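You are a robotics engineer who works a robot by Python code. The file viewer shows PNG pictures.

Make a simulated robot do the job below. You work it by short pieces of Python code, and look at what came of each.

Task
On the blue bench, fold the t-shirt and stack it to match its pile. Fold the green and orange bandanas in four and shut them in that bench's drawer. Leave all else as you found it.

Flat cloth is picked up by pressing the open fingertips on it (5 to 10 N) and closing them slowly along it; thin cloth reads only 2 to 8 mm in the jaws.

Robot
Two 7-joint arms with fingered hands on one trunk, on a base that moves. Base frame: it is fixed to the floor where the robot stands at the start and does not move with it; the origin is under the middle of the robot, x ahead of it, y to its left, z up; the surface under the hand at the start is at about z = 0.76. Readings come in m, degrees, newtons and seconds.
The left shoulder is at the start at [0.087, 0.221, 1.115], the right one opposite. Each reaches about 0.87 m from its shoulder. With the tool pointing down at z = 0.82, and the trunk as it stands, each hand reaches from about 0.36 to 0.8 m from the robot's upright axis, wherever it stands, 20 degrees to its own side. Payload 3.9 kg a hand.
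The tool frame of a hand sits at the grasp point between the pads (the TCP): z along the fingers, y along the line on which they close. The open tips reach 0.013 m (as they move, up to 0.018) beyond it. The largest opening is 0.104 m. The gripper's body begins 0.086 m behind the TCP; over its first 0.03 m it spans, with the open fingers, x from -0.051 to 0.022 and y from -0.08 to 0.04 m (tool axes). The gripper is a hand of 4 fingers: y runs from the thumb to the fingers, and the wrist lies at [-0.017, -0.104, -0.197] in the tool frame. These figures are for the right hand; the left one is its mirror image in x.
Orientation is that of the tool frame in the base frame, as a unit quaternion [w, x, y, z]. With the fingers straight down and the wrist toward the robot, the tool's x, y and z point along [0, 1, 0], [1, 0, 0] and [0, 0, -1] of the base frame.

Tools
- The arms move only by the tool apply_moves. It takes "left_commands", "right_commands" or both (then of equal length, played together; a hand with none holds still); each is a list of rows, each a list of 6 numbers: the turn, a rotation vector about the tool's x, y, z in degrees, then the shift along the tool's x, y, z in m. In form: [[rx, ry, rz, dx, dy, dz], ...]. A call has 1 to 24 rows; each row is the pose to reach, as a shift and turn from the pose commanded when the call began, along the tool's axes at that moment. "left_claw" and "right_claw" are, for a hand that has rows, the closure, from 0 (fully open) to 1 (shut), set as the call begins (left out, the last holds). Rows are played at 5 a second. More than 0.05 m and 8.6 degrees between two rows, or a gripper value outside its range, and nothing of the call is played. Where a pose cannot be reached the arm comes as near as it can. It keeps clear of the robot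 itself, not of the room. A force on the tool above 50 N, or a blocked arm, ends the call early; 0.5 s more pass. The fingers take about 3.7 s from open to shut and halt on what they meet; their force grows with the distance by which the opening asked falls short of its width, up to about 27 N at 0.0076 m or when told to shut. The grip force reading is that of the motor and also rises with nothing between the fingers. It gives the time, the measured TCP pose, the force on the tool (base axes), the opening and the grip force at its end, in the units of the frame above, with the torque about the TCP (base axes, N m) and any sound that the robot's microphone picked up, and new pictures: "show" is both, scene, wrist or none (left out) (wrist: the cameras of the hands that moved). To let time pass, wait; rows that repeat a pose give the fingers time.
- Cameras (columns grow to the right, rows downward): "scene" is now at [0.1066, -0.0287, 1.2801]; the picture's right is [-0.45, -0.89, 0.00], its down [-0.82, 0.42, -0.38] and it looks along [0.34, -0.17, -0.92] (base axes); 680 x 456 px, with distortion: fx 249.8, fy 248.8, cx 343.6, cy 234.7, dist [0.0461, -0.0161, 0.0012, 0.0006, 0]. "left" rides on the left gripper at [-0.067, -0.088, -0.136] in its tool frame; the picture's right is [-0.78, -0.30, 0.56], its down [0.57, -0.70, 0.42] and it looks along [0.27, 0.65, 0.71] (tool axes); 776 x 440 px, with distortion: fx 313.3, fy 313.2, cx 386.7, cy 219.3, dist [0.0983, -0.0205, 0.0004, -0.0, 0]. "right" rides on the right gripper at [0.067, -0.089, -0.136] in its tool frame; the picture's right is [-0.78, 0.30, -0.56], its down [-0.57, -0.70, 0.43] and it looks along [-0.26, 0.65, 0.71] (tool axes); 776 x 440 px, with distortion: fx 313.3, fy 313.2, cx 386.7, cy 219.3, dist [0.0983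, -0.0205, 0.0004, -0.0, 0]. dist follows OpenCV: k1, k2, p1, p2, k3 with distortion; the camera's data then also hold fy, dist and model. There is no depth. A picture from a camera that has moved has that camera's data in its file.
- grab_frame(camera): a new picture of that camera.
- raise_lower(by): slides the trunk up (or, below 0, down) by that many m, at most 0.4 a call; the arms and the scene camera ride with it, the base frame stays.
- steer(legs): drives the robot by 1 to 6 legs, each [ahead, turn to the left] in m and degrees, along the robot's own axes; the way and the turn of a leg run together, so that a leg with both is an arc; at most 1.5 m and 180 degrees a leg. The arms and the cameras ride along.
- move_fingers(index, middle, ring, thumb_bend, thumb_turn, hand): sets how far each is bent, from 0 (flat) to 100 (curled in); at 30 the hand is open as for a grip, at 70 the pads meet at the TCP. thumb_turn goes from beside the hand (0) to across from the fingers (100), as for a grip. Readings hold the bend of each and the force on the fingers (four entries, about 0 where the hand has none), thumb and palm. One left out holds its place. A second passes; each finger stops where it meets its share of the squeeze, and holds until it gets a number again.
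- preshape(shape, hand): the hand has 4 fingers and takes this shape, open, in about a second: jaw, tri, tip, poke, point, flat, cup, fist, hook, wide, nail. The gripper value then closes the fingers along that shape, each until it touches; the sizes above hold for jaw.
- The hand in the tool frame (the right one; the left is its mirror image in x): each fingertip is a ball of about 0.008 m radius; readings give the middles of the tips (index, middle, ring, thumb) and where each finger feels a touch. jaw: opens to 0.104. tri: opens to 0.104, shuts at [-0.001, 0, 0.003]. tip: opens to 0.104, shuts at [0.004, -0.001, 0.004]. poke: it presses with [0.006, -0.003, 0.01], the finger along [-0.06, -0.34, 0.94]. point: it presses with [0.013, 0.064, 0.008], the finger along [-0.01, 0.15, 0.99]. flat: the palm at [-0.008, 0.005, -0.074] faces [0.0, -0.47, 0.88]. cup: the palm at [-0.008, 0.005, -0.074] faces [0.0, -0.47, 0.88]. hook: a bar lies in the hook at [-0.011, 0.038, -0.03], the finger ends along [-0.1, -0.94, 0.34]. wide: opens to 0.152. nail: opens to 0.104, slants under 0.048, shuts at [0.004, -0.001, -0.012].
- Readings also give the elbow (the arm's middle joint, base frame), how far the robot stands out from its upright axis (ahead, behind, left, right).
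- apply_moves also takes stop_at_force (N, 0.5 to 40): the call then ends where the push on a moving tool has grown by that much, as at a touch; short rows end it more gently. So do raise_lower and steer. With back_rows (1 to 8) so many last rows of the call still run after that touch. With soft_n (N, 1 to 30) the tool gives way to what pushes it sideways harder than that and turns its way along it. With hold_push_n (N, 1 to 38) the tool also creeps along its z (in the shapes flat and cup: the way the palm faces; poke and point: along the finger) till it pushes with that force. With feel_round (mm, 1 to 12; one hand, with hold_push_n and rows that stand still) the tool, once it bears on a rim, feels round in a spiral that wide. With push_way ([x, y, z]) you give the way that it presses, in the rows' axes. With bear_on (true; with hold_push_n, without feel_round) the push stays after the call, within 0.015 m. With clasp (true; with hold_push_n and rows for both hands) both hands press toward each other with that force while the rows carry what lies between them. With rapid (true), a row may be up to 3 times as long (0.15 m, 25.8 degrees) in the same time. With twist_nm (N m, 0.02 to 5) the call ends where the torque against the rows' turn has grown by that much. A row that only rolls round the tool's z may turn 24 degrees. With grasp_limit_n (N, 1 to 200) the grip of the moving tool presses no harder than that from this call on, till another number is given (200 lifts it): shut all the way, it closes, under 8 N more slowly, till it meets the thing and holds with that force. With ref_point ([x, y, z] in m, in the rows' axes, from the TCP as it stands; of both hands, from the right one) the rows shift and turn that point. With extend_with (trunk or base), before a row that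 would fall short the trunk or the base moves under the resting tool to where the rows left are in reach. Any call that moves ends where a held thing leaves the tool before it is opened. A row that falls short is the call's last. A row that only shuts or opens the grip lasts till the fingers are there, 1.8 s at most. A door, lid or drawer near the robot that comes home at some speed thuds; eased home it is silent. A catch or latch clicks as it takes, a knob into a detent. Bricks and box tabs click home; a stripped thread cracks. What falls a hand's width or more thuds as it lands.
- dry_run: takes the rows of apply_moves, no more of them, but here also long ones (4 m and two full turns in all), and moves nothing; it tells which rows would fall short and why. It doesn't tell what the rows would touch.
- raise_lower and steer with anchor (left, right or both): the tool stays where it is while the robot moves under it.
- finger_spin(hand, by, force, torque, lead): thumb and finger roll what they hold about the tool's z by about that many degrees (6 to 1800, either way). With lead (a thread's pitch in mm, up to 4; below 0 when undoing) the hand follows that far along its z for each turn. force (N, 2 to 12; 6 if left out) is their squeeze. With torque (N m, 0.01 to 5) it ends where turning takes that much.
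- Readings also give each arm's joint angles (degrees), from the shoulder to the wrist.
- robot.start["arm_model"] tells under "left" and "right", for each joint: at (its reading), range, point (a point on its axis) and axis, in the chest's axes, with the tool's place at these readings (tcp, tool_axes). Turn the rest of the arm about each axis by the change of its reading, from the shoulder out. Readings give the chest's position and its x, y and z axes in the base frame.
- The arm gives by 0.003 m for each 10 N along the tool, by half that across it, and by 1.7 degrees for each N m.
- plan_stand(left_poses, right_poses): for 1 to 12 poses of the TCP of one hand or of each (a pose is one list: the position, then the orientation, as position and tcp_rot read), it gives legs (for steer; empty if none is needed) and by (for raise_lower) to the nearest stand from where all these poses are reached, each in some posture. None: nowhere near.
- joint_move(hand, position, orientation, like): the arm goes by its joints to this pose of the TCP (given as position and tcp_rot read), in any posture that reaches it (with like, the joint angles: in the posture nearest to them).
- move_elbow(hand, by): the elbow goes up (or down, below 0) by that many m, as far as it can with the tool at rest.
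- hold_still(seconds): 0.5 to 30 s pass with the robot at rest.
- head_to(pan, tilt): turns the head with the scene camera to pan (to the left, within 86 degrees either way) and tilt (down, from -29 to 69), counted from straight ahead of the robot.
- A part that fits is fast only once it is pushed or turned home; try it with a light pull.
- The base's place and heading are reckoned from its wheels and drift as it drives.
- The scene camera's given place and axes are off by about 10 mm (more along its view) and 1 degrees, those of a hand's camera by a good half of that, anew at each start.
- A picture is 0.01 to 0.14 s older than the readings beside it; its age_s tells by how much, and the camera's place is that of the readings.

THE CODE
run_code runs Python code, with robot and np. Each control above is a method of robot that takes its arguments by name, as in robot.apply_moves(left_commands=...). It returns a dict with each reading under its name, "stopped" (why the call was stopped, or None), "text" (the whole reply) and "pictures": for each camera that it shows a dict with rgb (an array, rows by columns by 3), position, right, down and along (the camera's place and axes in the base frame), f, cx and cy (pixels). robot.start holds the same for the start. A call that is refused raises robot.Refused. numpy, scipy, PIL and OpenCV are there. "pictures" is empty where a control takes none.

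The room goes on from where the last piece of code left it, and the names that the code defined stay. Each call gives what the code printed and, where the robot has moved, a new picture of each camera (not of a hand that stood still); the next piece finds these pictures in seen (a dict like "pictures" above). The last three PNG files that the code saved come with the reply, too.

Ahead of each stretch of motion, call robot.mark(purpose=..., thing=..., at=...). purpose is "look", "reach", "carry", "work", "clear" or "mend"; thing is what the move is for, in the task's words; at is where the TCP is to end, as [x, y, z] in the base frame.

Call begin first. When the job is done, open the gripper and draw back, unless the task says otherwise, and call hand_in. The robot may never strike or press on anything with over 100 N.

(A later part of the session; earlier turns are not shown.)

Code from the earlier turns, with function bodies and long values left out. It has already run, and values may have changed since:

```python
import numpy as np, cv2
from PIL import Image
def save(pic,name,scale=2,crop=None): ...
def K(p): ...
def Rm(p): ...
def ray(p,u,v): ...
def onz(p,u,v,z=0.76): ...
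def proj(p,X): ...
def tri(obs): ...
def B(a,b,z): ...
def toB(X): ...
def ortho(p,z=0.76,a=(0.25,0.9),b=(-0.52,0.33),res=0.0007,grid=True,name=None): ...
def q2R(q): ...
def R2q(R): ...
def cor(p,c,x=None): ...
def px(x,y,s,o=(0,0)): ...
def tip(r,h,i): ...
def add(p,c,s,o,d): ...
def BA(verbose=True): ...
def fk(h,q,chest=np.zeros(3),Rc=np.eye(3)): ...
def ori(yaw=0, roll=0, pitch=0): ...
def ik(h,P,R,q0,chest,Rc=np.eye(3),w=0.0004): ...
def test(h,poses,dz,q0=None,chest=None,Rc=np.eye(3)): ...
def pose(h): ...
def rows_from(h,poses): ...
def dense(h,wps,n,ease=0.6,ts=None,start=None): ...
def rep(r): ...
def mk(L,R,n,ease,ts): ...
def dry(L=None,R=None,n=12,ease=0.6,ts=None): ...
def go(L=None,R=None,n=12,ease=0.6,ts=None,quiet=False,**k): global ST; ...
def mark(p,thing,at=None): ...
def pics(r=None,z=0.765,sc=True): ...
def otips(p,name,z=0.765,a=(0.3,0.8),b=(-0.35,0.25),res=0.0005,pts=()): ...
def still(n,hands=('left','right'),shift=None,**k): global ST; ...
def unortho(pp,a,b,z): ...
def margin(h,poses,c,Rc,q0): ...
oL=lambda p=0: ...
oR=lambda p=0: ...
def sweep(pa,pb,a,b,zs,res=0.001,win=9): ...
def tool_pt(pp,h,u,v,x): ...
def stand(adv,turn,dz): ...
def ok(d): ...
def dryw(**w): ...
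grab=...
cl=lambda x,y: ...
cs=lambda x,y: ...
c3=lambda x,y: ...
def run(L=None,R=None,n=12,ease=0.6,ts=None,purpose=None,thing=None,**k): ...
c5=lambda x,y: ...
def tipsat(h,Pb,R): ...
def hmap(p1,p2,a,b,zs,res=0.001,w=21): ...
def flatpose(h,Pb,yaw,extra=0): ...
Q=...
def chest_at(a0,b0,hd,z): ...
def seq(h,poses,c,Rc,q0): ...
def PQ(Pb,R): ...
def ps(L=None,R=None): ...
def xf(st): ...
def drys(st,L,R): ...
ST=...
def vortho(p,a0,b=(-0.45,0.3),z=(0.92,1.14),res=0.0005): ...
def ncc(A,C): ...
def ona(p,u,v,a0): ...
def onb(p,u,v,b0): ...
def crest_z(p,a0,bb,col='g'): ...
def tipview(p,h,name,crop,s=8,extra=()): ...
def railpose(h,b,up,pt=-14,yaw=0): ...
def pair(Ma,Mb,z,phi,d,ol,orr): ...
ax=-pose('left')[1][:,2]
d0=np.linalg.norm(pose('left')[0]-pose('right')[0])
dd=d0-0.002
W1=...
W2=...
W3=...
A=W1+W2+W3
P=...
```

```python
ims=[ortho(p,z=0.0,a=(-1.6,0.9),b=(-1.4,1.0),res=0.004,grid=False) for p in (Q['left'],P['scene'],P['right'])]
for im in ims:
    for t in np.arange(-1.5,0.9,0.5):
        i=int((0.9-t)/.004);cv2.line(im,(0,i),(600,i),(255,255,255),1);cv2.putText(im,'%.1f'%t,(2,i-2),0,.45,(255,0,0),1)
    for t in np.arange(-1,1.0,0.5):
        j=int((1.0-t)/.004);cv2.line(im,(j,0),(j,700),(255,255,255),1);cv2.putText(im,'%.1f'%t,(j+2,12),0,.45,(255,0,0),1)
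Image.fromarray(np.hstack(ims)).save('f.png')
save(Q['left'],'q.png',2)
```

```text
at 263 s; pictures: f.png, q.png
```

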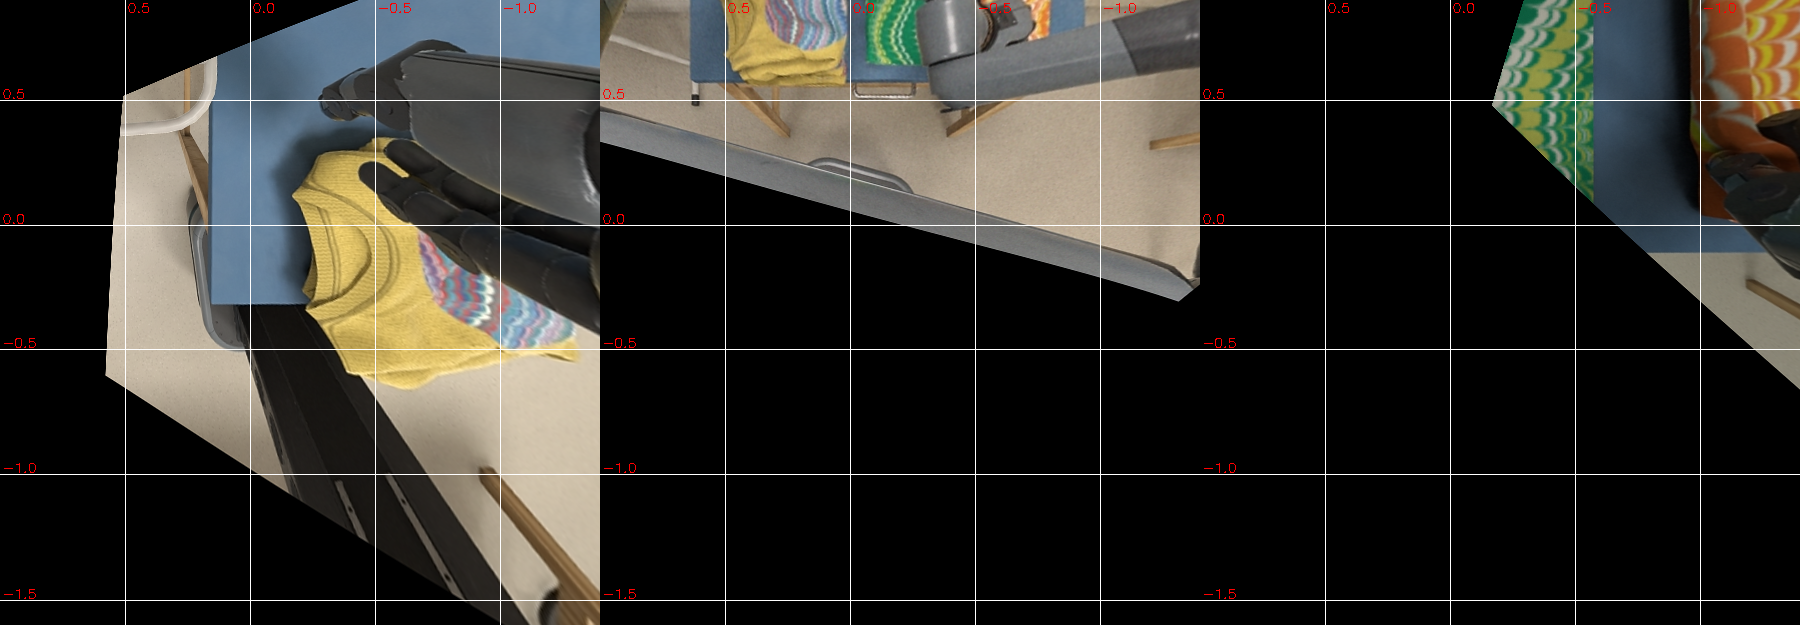

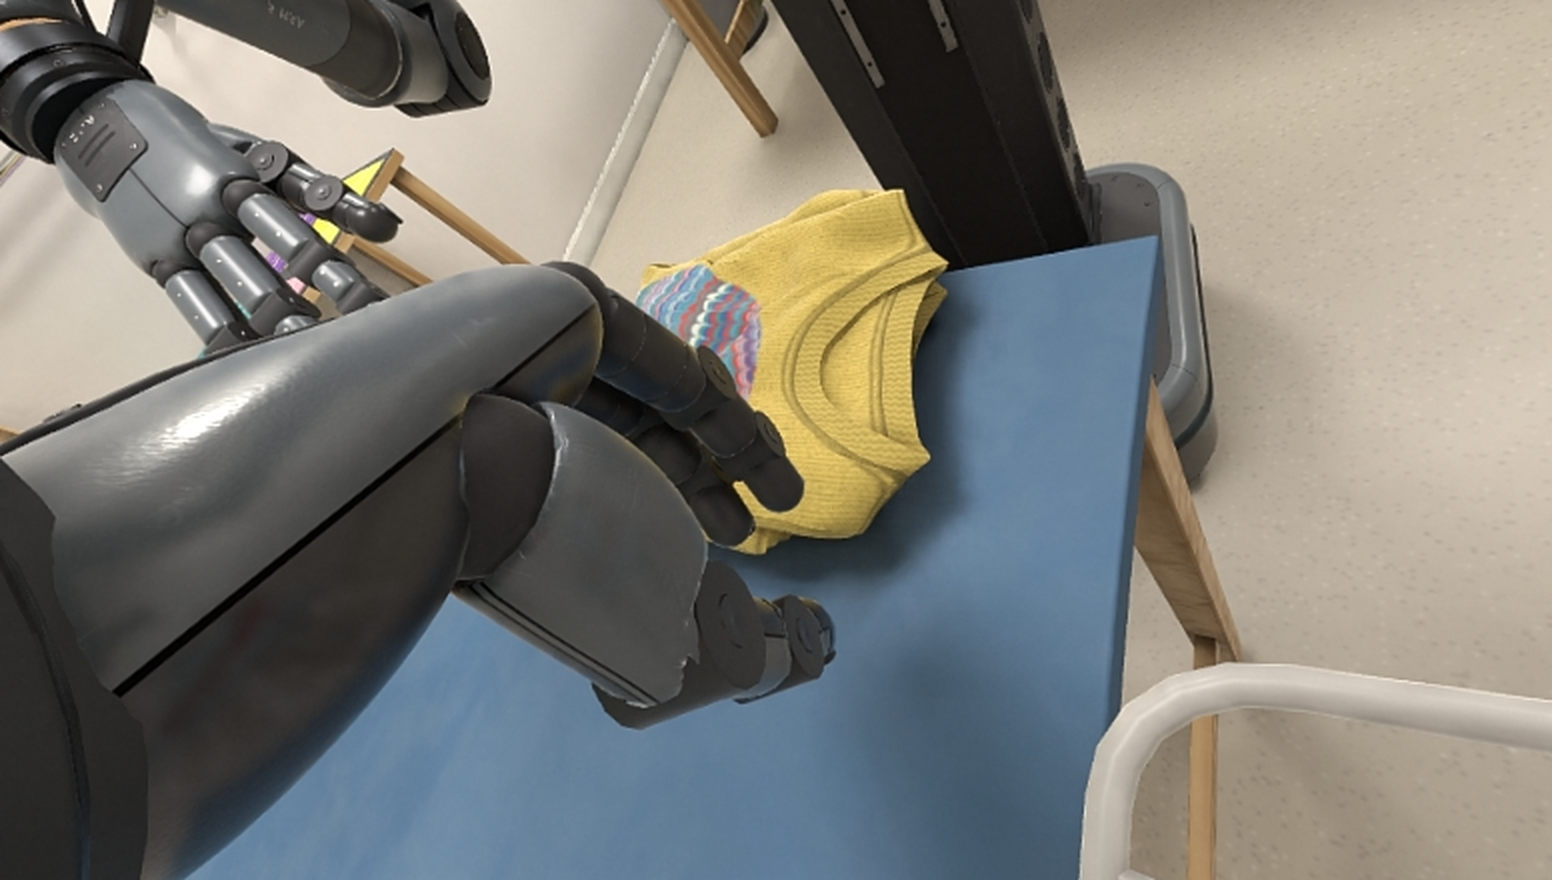

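```python
mark('clear','orange bandana',B(0.615,-0.24,0.83))
still(3,shift={'left':B(0,0.002,0.003),'right':B(0,0.0,0.003)},left_claw=0.8,right_claw=0.8)
L=[(B(0.613,-0.238,0.83),ori(-74,-18,-12)),(B(0.56,-0.14,0.90),ori(-48,-8,-14)),(B(0.50,-0.02,0.93),ori(-22,0,-18))]
R=[(B(0.383,-0.243,0.835),ori(-58,-10,0)),(B(0.42,-0.29,0.89),ori(-25,-3,-10)),(B(0.45,-0.34,0.92),ori(5,0,-22))]
if run(L=L,R=R,n=16,ease=0.5,ts=[0.15,0.6,1],purpose='clear',thing='orange bandana',show='both'):
    P=pics();otips(P['scene'],'o.png',z=0.765,a=(0.3,0.72),b=(-0.45,0.05));save(P['left'],'l.png',2);save(P['right'],'r.png',2)
```

```text
stopped: None t 264.4
  left P [ 0.6161 -0.2465  0.788 ] z [ 0.2  -0.37 -0.91] y [ 0.13 -0.91  0.4 ] F [ 0.8  0.1 -0.1] gap 0.0216 grip 0.0 ff [0.1, 0.0, 0.0, 0.0, 0.0, 0.1] 
      q [64.3, 27.3, -94.1, 66.6, 47.0, 3.7, 22.0] elb [0.41 0.19 1.08]
  right P [ 0.3833 -0.2466  0.7887] z [-0.   -0.21 -0.98] y [ 0.47 -0.86  0.18] F [-0.3  0.   0.2] gap 0.021 grip 0.0 ff [0.0, 0.0, 0.0, 0.0, 0.1, 0.0] 
      q [76.7, 42.5, -116.1, 123.0, 40.8, -100.5, 156.0] elb [ 0.25 -0.41  1.16]
  extra {"left joints allow a turn about the tool's z of": [40.0, -30.0], "right joints allow a turn about the tool's z of": [30.0, -360.0]}
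  base [-0.0012, 0.0159, -27.3] chest [0.0, 0.0129, 1.189]
stopped: None t 268.6
  left P [ 0.4992 -0.0191  0.9281] z [ 0.31 -0.01 -0.95] y [ 0.88 -0.37  0.29] F [0.4 0.8 0.5] gap 0.021 grip 0.0 ff [0.0, 0.1, 0.1, 0.0, 0.1, 0.0] 
      q [28.9, 56.7, -61.4, 136.6, -3.1, -80.6, 73.5] elb [0.31 0.38 1.05]
  right P [ 0.4498 -0.3411  0.9204] z [ 0.38  0.   -0.93] y [0.92 0.09 0.38] F [0.4 0.1 0.3] gap 0.0216 grip 0.1 ff [0.1, 0.1, 0.1, 0.1, 0.0, 0.1] 
      q [79.3, 94.9, -118.5, 124.7, -32.8, -25.2, 124.5] elb [ 0.03 -0.51  1.26]
  extra {"left joints allow a turn about the tool's z of": [280.0, -70.0], "right joints allow a turn about the tool's z of": [120.0, -10.0]}
  base [-0.0012, 0.0159, -27.3] chest [-0.0002, 0.0129, 1.1896]
at 269 s; pictures: scene, right, left, o.png, l.png, r.png
```

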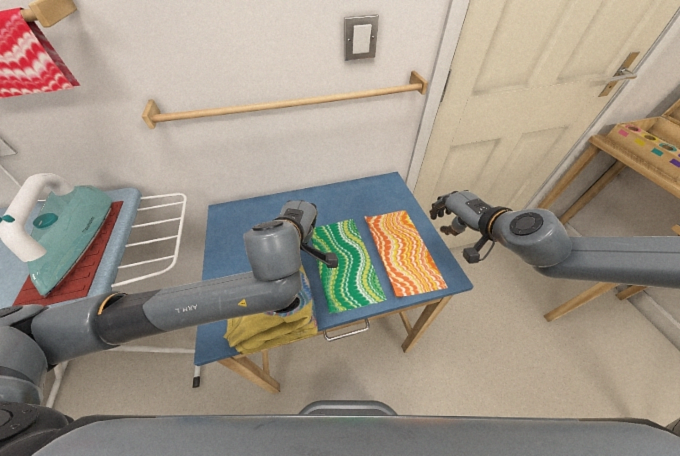

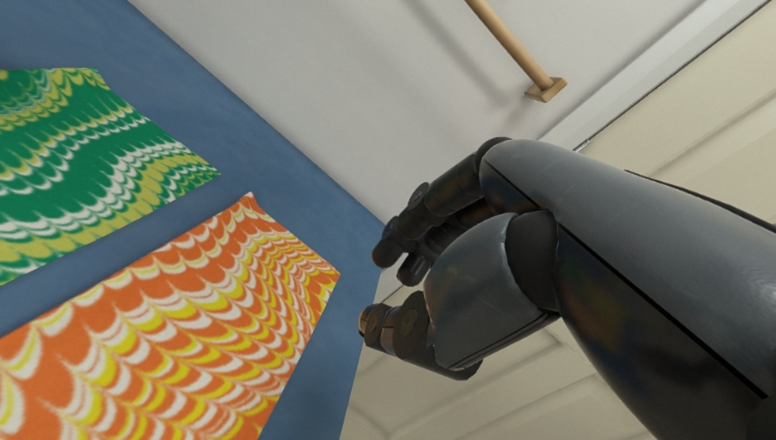

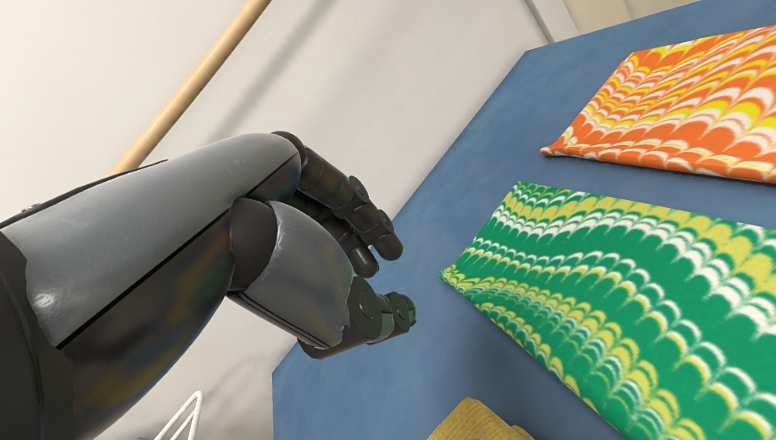

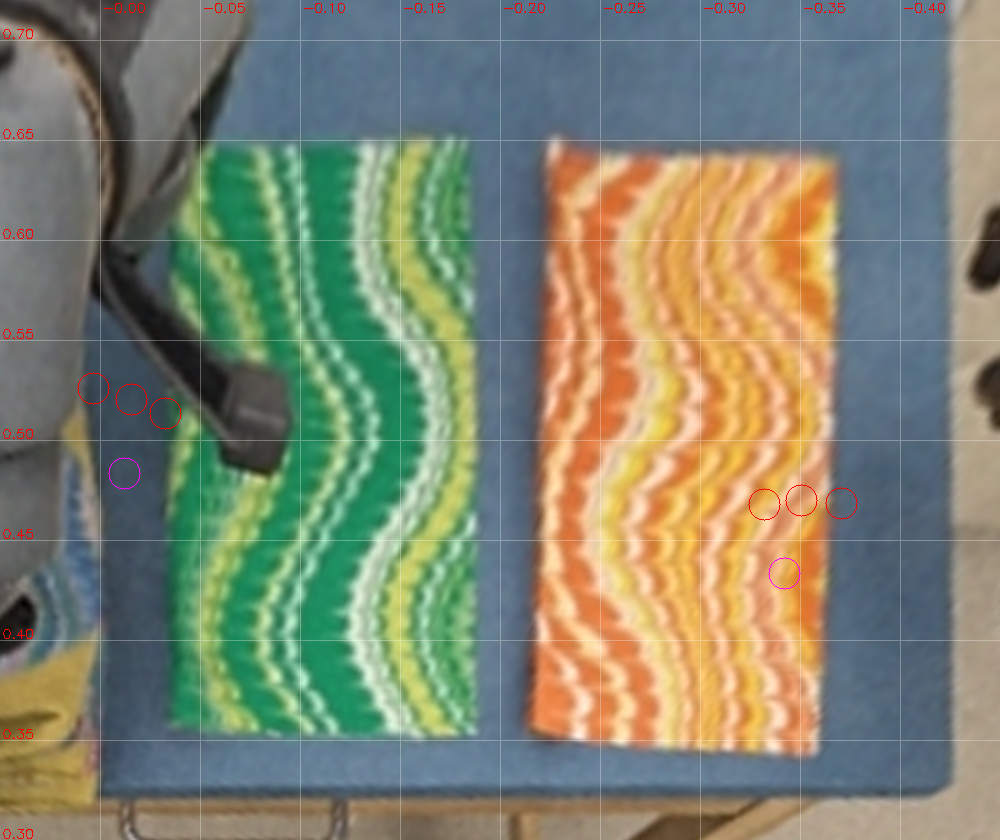

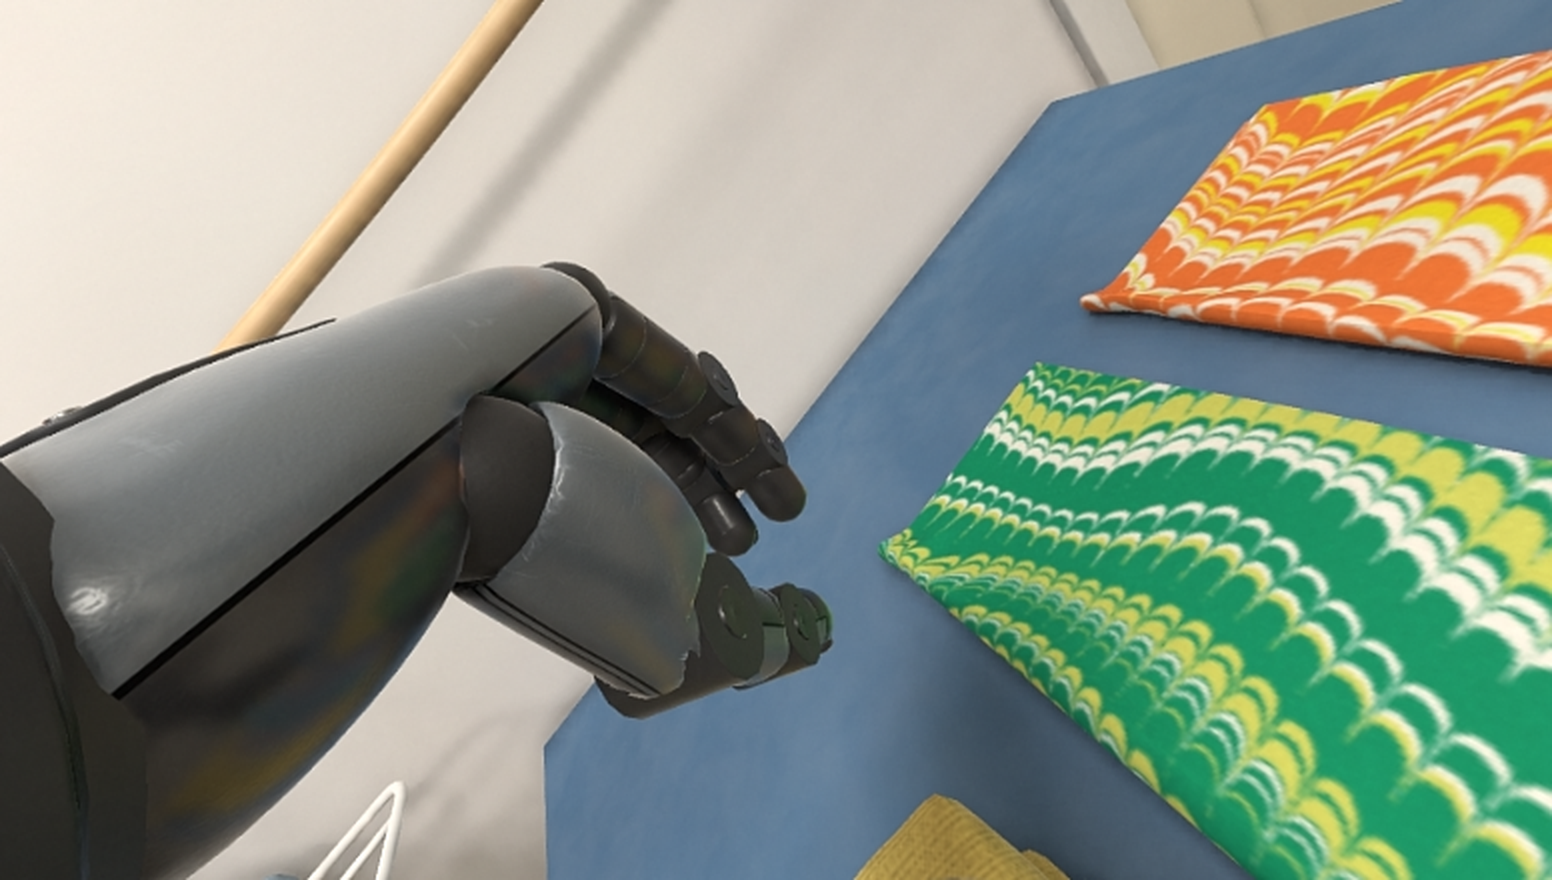

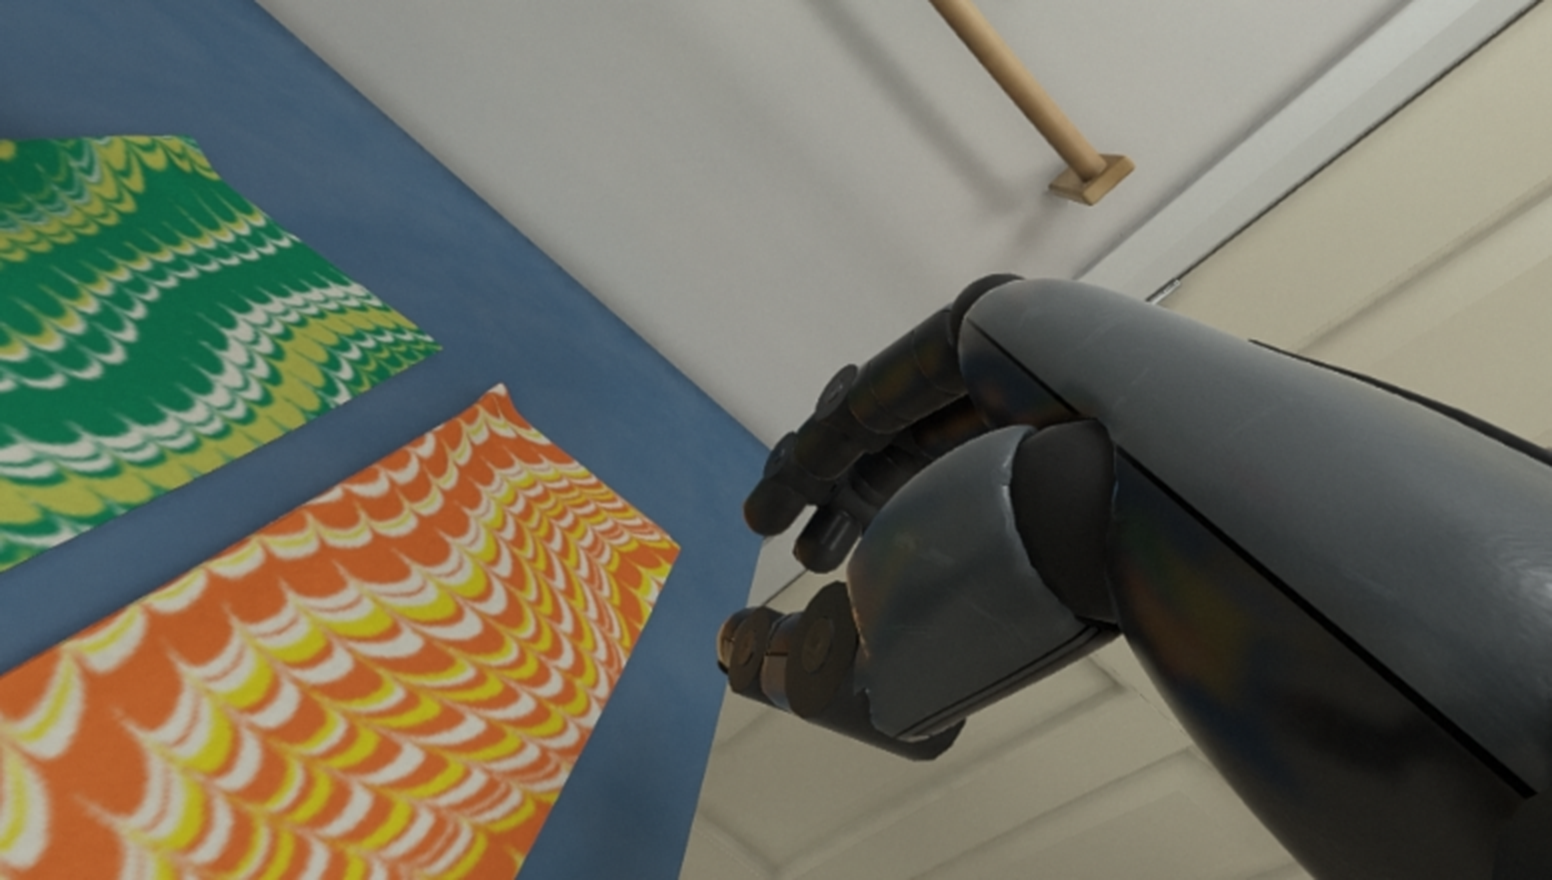

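```python
def side(a_,b_,z,pt=0,d=0.10,yw=0):
    u=np.array([-np.sin(np.radians(yw)),np.cos(np.radians(yw))])*d/2
    return ((a_+u[0],b_+u[1],z),ori(-25+yw,-5,pt)),((a_-u[0],b_-u[1],z),ori(25+yw,5,pt))
def test_stand(st,hand='left'):
    hb=-0.06 if hand=='left' else -0.086
    pull=[((0.25,hb,0.74),ori(0,0,-55)),((0.312,hb,0.68),ori(0,0,-55)),((0.22,hb,0.68),ori(0,0,-50)),((0.16,hb,0.68),ori(0,0,-40)),((0.11,hb,0.68),ori(0,0,-30)),((0.06,hb,0.68),ori(0,0,-25)),((0.08,hb,0.80),ori(0,0,-20))]
    park={'left':((0.30,0.10,0.92),ori(-20,0,-15)),'right':((0.30,-0.36,0.92),ori(10,0,-15))}
    L=pull if hand=='left' else [park['left']]*7;R=pull if hand=='right' else [park['right']]*7
    T=[side(0.5,-0.112,0.82),side(0.5,-0.112,0.777),side(0.45,-0.08,0.93),side(0.29,0.0,0.82),side(0.13,0.0,0.66),side(0.2,-0.1,0.85),side(0.5,-0.29,0.82),side(0.5,-0.29,0.777),side(0.45,-0.25,0.93),side(0.29,-0.15,0.82),side(0.13,-0.15,0.66)]
    return drys(st,L+[t[0] for t in T],R+[t[1] for t in T])
for st,hd in [((-0.2,-0.15,0,1.12),'left'),((-0.2,-0.08,-5,1.12),'left'),((-0.2,-0.08,-5,1.12),'right'),((-0.2,0.0,-15,1.12),'right'),((-0.2,0.0,-15,1.12),'left'),((-0.17,0.06,-22,1.12),'right')]:
    try: print(hd,end=' ');test_stand(st,hd)
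    except robot.Refused as e: print(e)
```

```text
left (-0.2, -0.15, 0, 1.12) ["left hand would fall short: row 7, 8, 9, 10, 11, 12, 13 (row 7: the arm would meet the robot's body; short by 0.039 m and 2.0 degrees; another posture of the arm reaches the last pose; with extend_with the robot looks for a place from which the rows are in reach)"]
left (-0.2, -0.08, -5, 1.12) ["left hand would fall short: row 7, 8, 9, 10, 11, 12 (row 7: the arm would meet the robot's body; short by 0.039 m and 2.0 degrees; another posture of the arm reaches the last pose; with extend_with the robot looks for a place from which the rows are in reach)"]
right (-0.2, -0.08, -5, 1.12) ["right hand would fall short: row 7, 8, 9, 10, 11, 12 (row 7: the arm would meet the robot's body; short by 0.039 m and 2.0 degrees; another posture of the arm reaches the last pose; with extend_with the robot looks for a place from which the rows are in reach)"]
right (-0.2, 0.0, -15, 1.12) ["left hand would fall short: row 1, 2, 3, 4, 5, 6, 7 (row 1: the arm would meet the robot's body; short by 0.024 m and 1.0 degrees; another posture of the arm reaches the last pose; with extend_with the robot looks for a place from which the rows are in reach)", "right hand would fall short: row 7, 8, 9, 10, 11, 12 (row 7: the arm would meet the robot's body; short by 0.039 m and 2.0 degrees; another posture of the arm reaches the last pose; with extend_with the robot looks for a place from which the rows are in reach)"]
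left (-0.2, 0.0, -15, 1.12) ["left hand would fall short: row 7, 8, 9, 10, 11, 12 (row 7: the arm would meet the robot's body; short by 0.039 m and 2.0 degrees; another posture of the arm reaches the last pose; with extend_with the robot looks for a place from which the rows are in reach)"]
right (-0.17, 0.06, -22, 1.12) ["left hand would fall short: row 1, 2, 3, 4, 5, 6, 7, 8, 13 (row 1: the arm would meet the robot's body; short by 0.048 m and 4.0 degrees; another posture of the arm reaches the last pose; with extend_with the robot looks for a place from which the rows are in reach)", "right hand would fall short: row 7, 8, 9, 10, 11, 12, 15 (row 7: the arm would meet the robot's body; short by 0.039 m and 2.0 degrees; another posture of the arm reaches the last pose; with extend_with the robot looks for a place from which the rows are in reach)"]
at 269 s; pictures: scene
```

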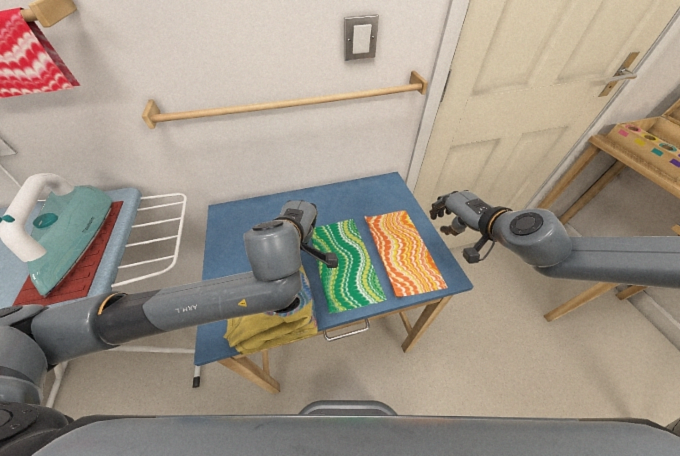

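```python
def test_stand(st,hand='left'):
    hb=-0.06 if hand=='left' else -0.086
    pull=[((0.25,hb,0.74),ori(0,0,-55)),((0.312,hb,0.68),ori(0,0,-55)),((0.19,hb,0.68),ori(0,0,-50)),((0.11,hb,0.68),ori(0,0,-45)),((0.06,hb,0.68),ori(0,0,-45)),((0.05,hb,0.76),ori(0,0,-45)),((0.20,hb,0.84),ori(0,0,-30))]
    park={'left':((0.36,0.10,0.90),ori(-20,0,-15)),'right':((0.33,-0.36,0.90),ori(10,0,-15))}
    L=pull if hand=='left' else [park['left']]*7;R=pull if hand=='right' else [park['right']]*7
    T=[side(0.5,-0.112,0.82),side(0.5,-0.112,0.777),side(0.45,-0.08,0.93),side(0.29,0.0,0.82),side(0.13,0.0,0.66),side(0.25,-0.1,0.83),side(0.5,-0.29,0.82),side(0.5,-0.29,0.777),side(0.45,-0.25,0.93),side(0.29,-0.15,0.82),side(0.13,-0.15,0.66)]
    return drys(st,L+[t[0] for t in T],R+[t[1] for t in T])
for st,hd in [((-0.2,-0.15,0,1.19),'left'),((-0.2,-0.08,-5,1.19),'left'),((-0.2,-0.08,-5,1.19),'right'),((-0.2,0.0,-15,1.19),'right'),((-0.2,0.0,-15,1.19),'left'),((-0.17,0.06,-22,1.19),'left'),((-0.17,0.06,-22,1.19),'right')]:
    try: print(hd,end=' ');test_stand(st,hd)
    except robot.Refused as e: print(e)
```

```text
left (-0.2, -0.15, 0, 1.19) ['every row is in reach']
left (-0.2, -0.08, -5, 1.19) ['every row is in reach']
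right (-0.2, -0.08, -5, 1.19) ['every row is in reach']
right (-0.2, 0.0, -15, 1.19) ['right hand would fall short: row 15 (row 15: the arm is stretched; short by 0.023 m and 0.0 degrees; another posture of the arm reaches the last pose; with extend_with the robot looks for a place from which the rows are in reach)']
left (-0.2, 0.0, -15, 1.19) ['right hand would fall short: row 15 (row 15: joint 3 at its end (1 is at the shoulder); short by 0.043 m and 0.0 degrees; another posture of the arm reaches the last pose; with extend_with the robot looks for a place from which the rows are in reach)']
left (-0.17, 0.06, -22, 1.19) ['right hand would fall short: row 14, 15, 16 (row 14: joint 3 at its end (1 is at the shoulder); short by 0.02 m and 0.0 degrees; another posture of the arm reaches the last pose; with extend_with the robot looks for a place from which the rows are in reach)']
right (-0.17, 0.06, -22, 1.19) ['right hand would fall short: row 14, 15, 16 (row 14: joint 3 at its end (1 is at the shoulder); short by 0.02 m and 0.0 degrees; another posture of the arm reaches the last pose; with extend_with the robot looks for a place from which the rows are in reach)']
at 269 s; pictures: scene
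```

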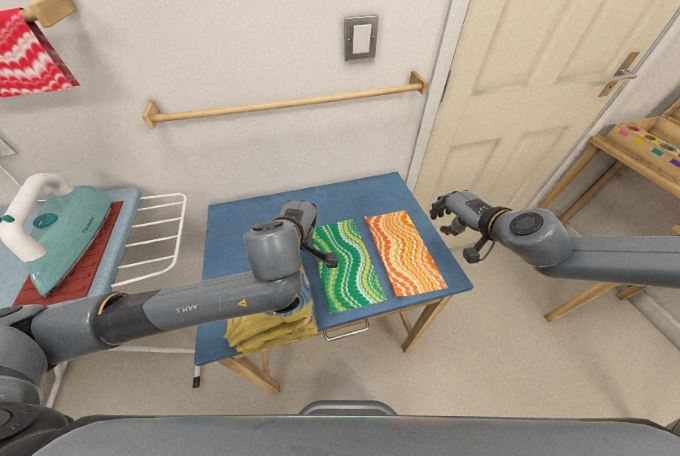

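```python
for st,hd in [((-0.161,0.044,-5.5,1.19),'right'),((-0.161,0.044,-5.5,1.19),'left'),((-0.14,0.045,-10,1.19),'right'),((-0.14,0.045,-10,1.19),'left'),((-0.14,0.052,-15.5,1.19),'right'),((-0.14,0.052,-15.5,1.19),'left'),((-0.16,-0.03,-8,1.19),'right'),((-0.16,-0.03,-8,1.19),'left')]:
    try: print(hd,end=' ');test_stand(st,hd)
    except robot.Refused as e: print(e)
for st in [(-0.14,0.045,-10,1.19),(-0.14,0.052,-15.5,1.19),(-0.16,-0.03,-8,1.19),(-0.18,-0.08,-5,1.19)]:
    c,Rc=chest_at(*st);print(st)
    T=[side(0.5,-0.112,0.777),side(0.5,-0.29,0.777),side(0.13,-0.07,0.66)]
    for i,h in enumerate(('left','right')):
        for o_ in seq(h,[t[i] for t in T],c,Rc,[30,30,-30,80,30,-50,0]): print('  ',h,*o_)
```

```text
right (-0.161, 0.044, -5.5, 1.19) ["left hand would fall short: row 14, 15 (row 14: the arm would meet the robot's body; short by 0.015 m and 0.0 degrees; another posture of the arm reaches the last pose; with extend_with the robot looks for a place from which the rows are in reach)"]
left (-0.161, 0.044, -5.5, 1.19) ["left hand would fall short: row 14, 15, 16 (row 14: the arm would meet the robot's body; short by 0.015 m and 0.0 degrees; another posture of the arm reaches the last pose; with extend_with the robot looks for a place from which the rows are in reach)"]
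right (-0.14, 0.045, -10, 1.19) ['every row is in reach']
left (-0.14, 0.045, -10, 1.19) ['every row is in reach']
right (-0.14, 0.052, -15.5, 1.19) ['every row is in reach']
left (-0.14, 0.052, -15.5, 1.19) ['every row is in reach']
right (-0.16, -0.03, -8, 1.19) ['every row is in reach']
left (-0.16, -0.03, -8, 1.19) ['every row is in reach']
(-0.14, 0.045, -10, 1.19)
   left [ 40.  23. -56.  79.  21. -53.  49.] 0.0 0.0 0.542 [0.19 0.28 0.99] [0.41 0.01 0.97]
   left [ 71.  -6. -90.  33.  48. -37.  65.] 0.0 0.0 0.636 [0.2  0.09 1.08] [ 0.41 -0.16  0.97]
   left [  23.   37. -101.  109.  -27.  -67.  104.] 0.0 0.0 0.398 [0.1  0.38 0.96] [0.04 0.06 0.85]
   right [ 38.  31. -44.  77.  50. -48.   5.] 0.0 0.0 0.56 [ 0.07 -0.33  1.01] [ 0.41 -0.24  0.97]
   right [ 40.  38. -32.  62.  73. -51. -27.] 0.0 0.0 0.603 [ 0.07 -0.36  1.03] [ 0.41 -0.42  0.97]
   right [-14.  54. -58. 117. -13. -28.  48.] 0.0 0.0 0.375 [-0.2  -0.39  1.  ] [ 0.04 -0.2   0.85]
(-0.14, 0.052, -15.5, 1.19)
   left [ 33.  26. -48.  84.  18. -55.  48.] 0.0 0.0 0.525 [0.19 0.28 0.98] [0.41 0.01 0.97]
   left [ 64.   4. -78.  45.  33. -43.  68.] 0.0 0.0 0.62 [0.23 0.12 1.06] [ 0.41 -0.16  0.97]
   left [ 19.  39. -98. 110. -29. -69. 105.] 0.0 0.0 0.393 [0.12 0.37 0.96] [0.04 0.06 0.85]
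   right [ 45.  26. -50.  70.  54. -46.   2.] 0.0 0.0 0.58 [ 0.07 -0.31  1.02] [ 0.41 -0.24  0.97]
   right [ 48.  30. -36.  50.  75. -51. -33.] 0.0 0.0 0.622 [ 0.08 -0.34  1.05] [ 0.41 -0.42  0.97]
   right [ -9.  52. -60. 117.  -5. -30.  38.] 0.0 0.0 0.384 [-0.22 -0.38  0.99] [ 0.04 -0.2   0.85]
(-0.16, -0.03, -8, 1.19)
   left [ 36.  27. -49.  81.  26. -51.  38.] 0.0 0.0 0.539 [0.15 0.24 0.99] [0.41 0.01 0.97]
   left [ 62.   6. -76.  50.  34. -42.  60.] 0.0 0.0 0.613 [0.2  0.1  1.06] [ 0.41 -0.16  0.97]
   left [  3.  48. -82. 114. -33. -52.  89.] 0.0 0.0 0.375 [-0.01  0.37  0.98] [0.04 0.06 0.85]
   right [ 43.  26. -51.  73.  45. -46.  15.] 0.0 0.0 0.568 [ 0.09 -0.37  1.01] [ 0.41 -0.24  0.97]
   right [ 39.  37. -38.  67.  66. -48. -14.] 0.0 0.0 0.589 [ 0.07 -0.42  1.03] [ 0.41 -0.42  0.97]
   right [-10.  44. -64. 114. -18. -38.  50.] 0.0 0.0 0.384 [-0.18 -0.43  0.96] [ 0.04 -0.2   0.85]
(-0.18, -0.08, -5, 1.19)
   left [ 38.  28. -47.  77.  32. -49.  30.] 0.0 0.0 0.554 [0.12 0.21 1.  ] [0.41 0.01 0.97]
   left [ 61.   8. -74.  50.  37. -40.  52.] 0.0 0.0 0.614 [0.17 0.08 1.06] [ 0.41 -0.16  0.97]
   left [  1.  54. -76. 115. -30. -44.  85.] 0.0 0.0 0.373 [-0.06  0.35  1.  ] [0.04 0.06 0.85]
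   right [ 46.  23. -53.  69.  43. -44.  20.] 0.0 0.0 0.579 [ 0.1  -0.39  1.02] [ 0.41 -0.24  0.97]
   right [ 39.  36. -39.  68.  61. -47.  -7.] 0.0 0.0 0.586 [ 0.07 -0.46  1.02] [ 0.41 -0.42  0.97]
   right [ -8.  36. -65. 111. -20. -43.  52.] 0.0 0.0 0.398 [-0.17 -0.45  0.94] [ 0.04 -0.2   0.85]
at 269 s; pictures: scene
```

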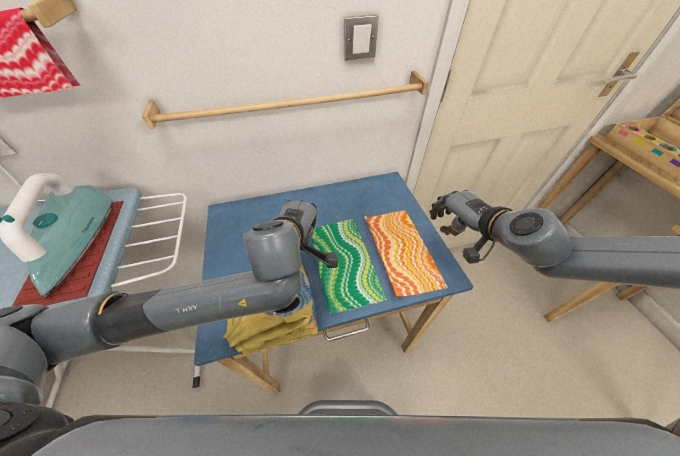

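```python
d=test_stand((-0.129,0.05,-15.5,1.19),'right')
if ok(d):
    mark('reach','drawer',B(0.31,-0.08,0.68))
    ST=robot.steer(legs=[[-0.13,0.0]]);rep(ST)
    x,y,h=ST['robot x, y, heading'];print(toB([x,y,0]).round(3),h+11.8)
    P0=pics();Pq=grab('right','left');P0.update(Pq)
    ortho(P0['scene'],z=0.7615,a=(0.15,0.9),name='o.png')
    R=[(B(0.27,-0.22,0.85),ori(3,0,-36)),(B(0.235,-0.085,0.745),ori(0,0,-55))]
    L=[(B(0.42,0.04,0.93),ori(-24,-2,-14)),(B(0.46,0.05,0.93),ori(-25,-3,-10))]
    dry(L=L,R=R,n=16)
```

```text
(-0.129, 0.05, -15.5, 1.19) ['every row is in reach']
stopped: None t 270.5
  left P [0.3769 0.0169 0.9277] z [ 0.31 -0.01 -0.95] y [ 0.88 -0.37  0.29] F [0.1 0.9 0.4] gap 0.021 grip 0.0 ff [0.0, 0.0, 0.1, 0.1, 0.1, 0.0] 
      q [28.9, 56.7, -61.4, 136.6, -3.1, -80.6, 73.5] elb [0.19 0.42 1.05]
  right P [ 0.3287 -0.3051  0.92  ] z [ 0.38  0.   -0.93] y [0.92 0.09 0.38] F [ 0.4 -0.1  0.3] gap 0.0216 grip 0.2 ff [0.0, 0.0, 0.1, 0.1, 0.1, 0.0] 
      q [79.3, 94.9, -118.5, 124.8, -32.8, -25.2, 124.5] elb [-0.09 -0.47  1.26]
  base [-0.1155, 0.0731, -26.8] chest [-0.1133, 0.0704, 1.1896]
[-0.128  0.048  0.   ] -15.0
every row is in reach
left fingertips at the last pose, as now bent (base frame): [[0.47, -0.062, 0.93], [0.481, -0.047, 0.93], [0.492, -0.031, 0.935], [0.445, -0.035, 0.924]]
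right fingertips at the last pose, as now bent (base frame): [[0.227, -0.126, 0.757], [0.223, -0.145, 0.757], [0.216, -0.164, 0.759], [0.204, -0.129, 0.727]]
at 270 s; pictures: scene, right, left, o.png
```

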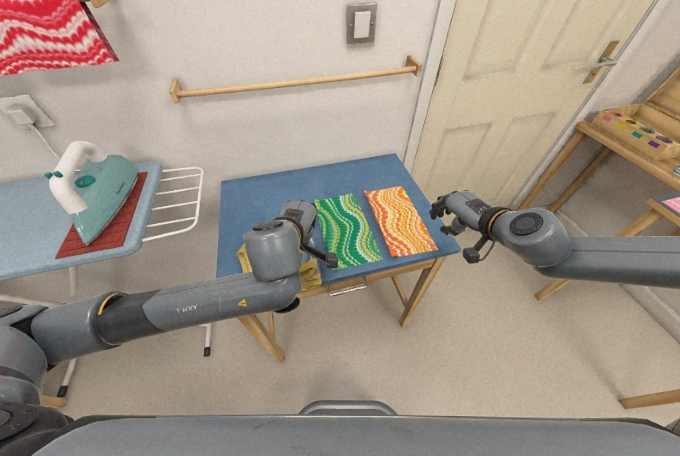

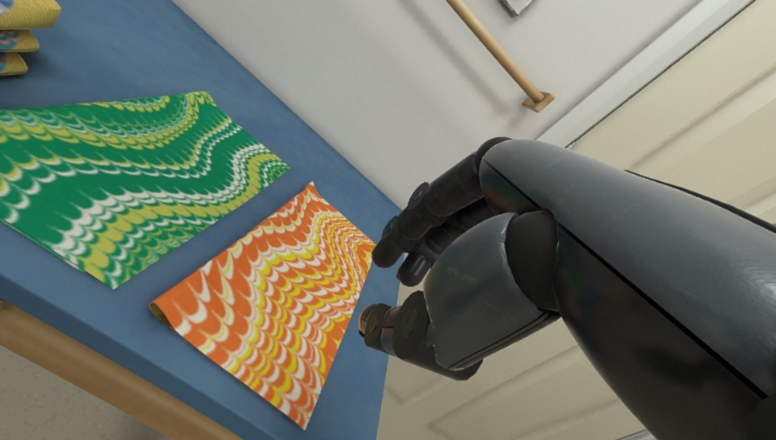

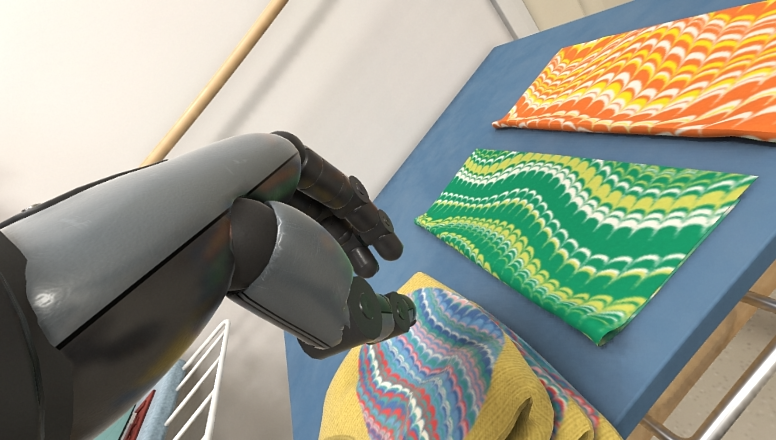

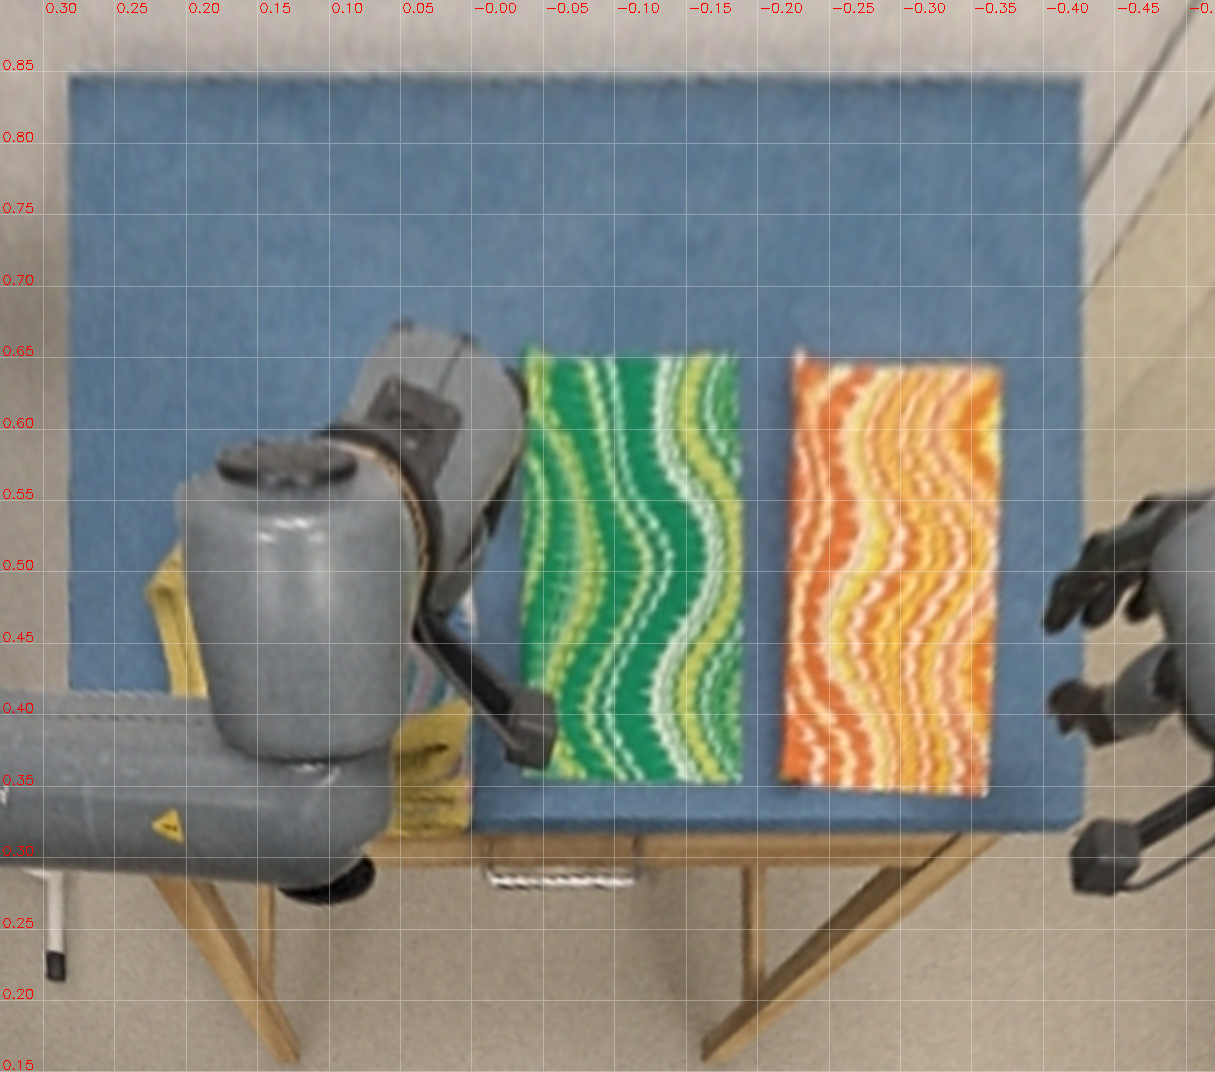

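```python
R=[(B(0.27,-0.22,0.85),ori(3,0,-36)),(B(0.235,-0.085,0.735),ori(0,0,-55))]
if run(R=R,n=16,purpose='reach',thing='drawer',right_claw=0.58,show='both'):
    P=pics();P['left']=grab('left')['left'];save(P['right'],'r.png',2);save(P['scene'],'s.png',6,crop=(270,240,460,340));save(P['left'],'l.png',5,crop=(600,260,776,440))
```

```text
stopped: None t 274.2
  left P [0.3763 0.0171 0.9279] z [ 0.31 -0.01 -0.95] y [ 0.88 -0.37  0.29] F [0.2 1.  0.5] gap 0.021 grip 0.1 ff [0.1, 0.0, 0.1, 0.0, 0.0, 0.0] 
      q [28.9, 56.7, -61.4, 136.6, -3.1, -80.6, 73.5] elb [0.19 0.42 1.05]
  right P [ 0.2345 -0.0845  0.7354] z [ 0.82  0.   -0.57] y [0.57 0.   0.82] F [ 0.5 -0.1  0.4] gap 0.0426 grip 0.0 ff [0.0, 0.0, 0.0, 0.1, 0.0, 0.0] 
      q [35.9, 36.0, -116.8, 89.8, -68.1, -92.3, 136.5] elb [ 0.01 -0.36  0.99]
  extra {"right joints allow a turn about the tool's z of": [100.0, -190.0]}
  base [-0.1156, 0.0731, -26.8] chest [-0.1138, 0.0712, 1.1898]
at 274 s; pictures: scene, right, r.png, s.png, l.png
```

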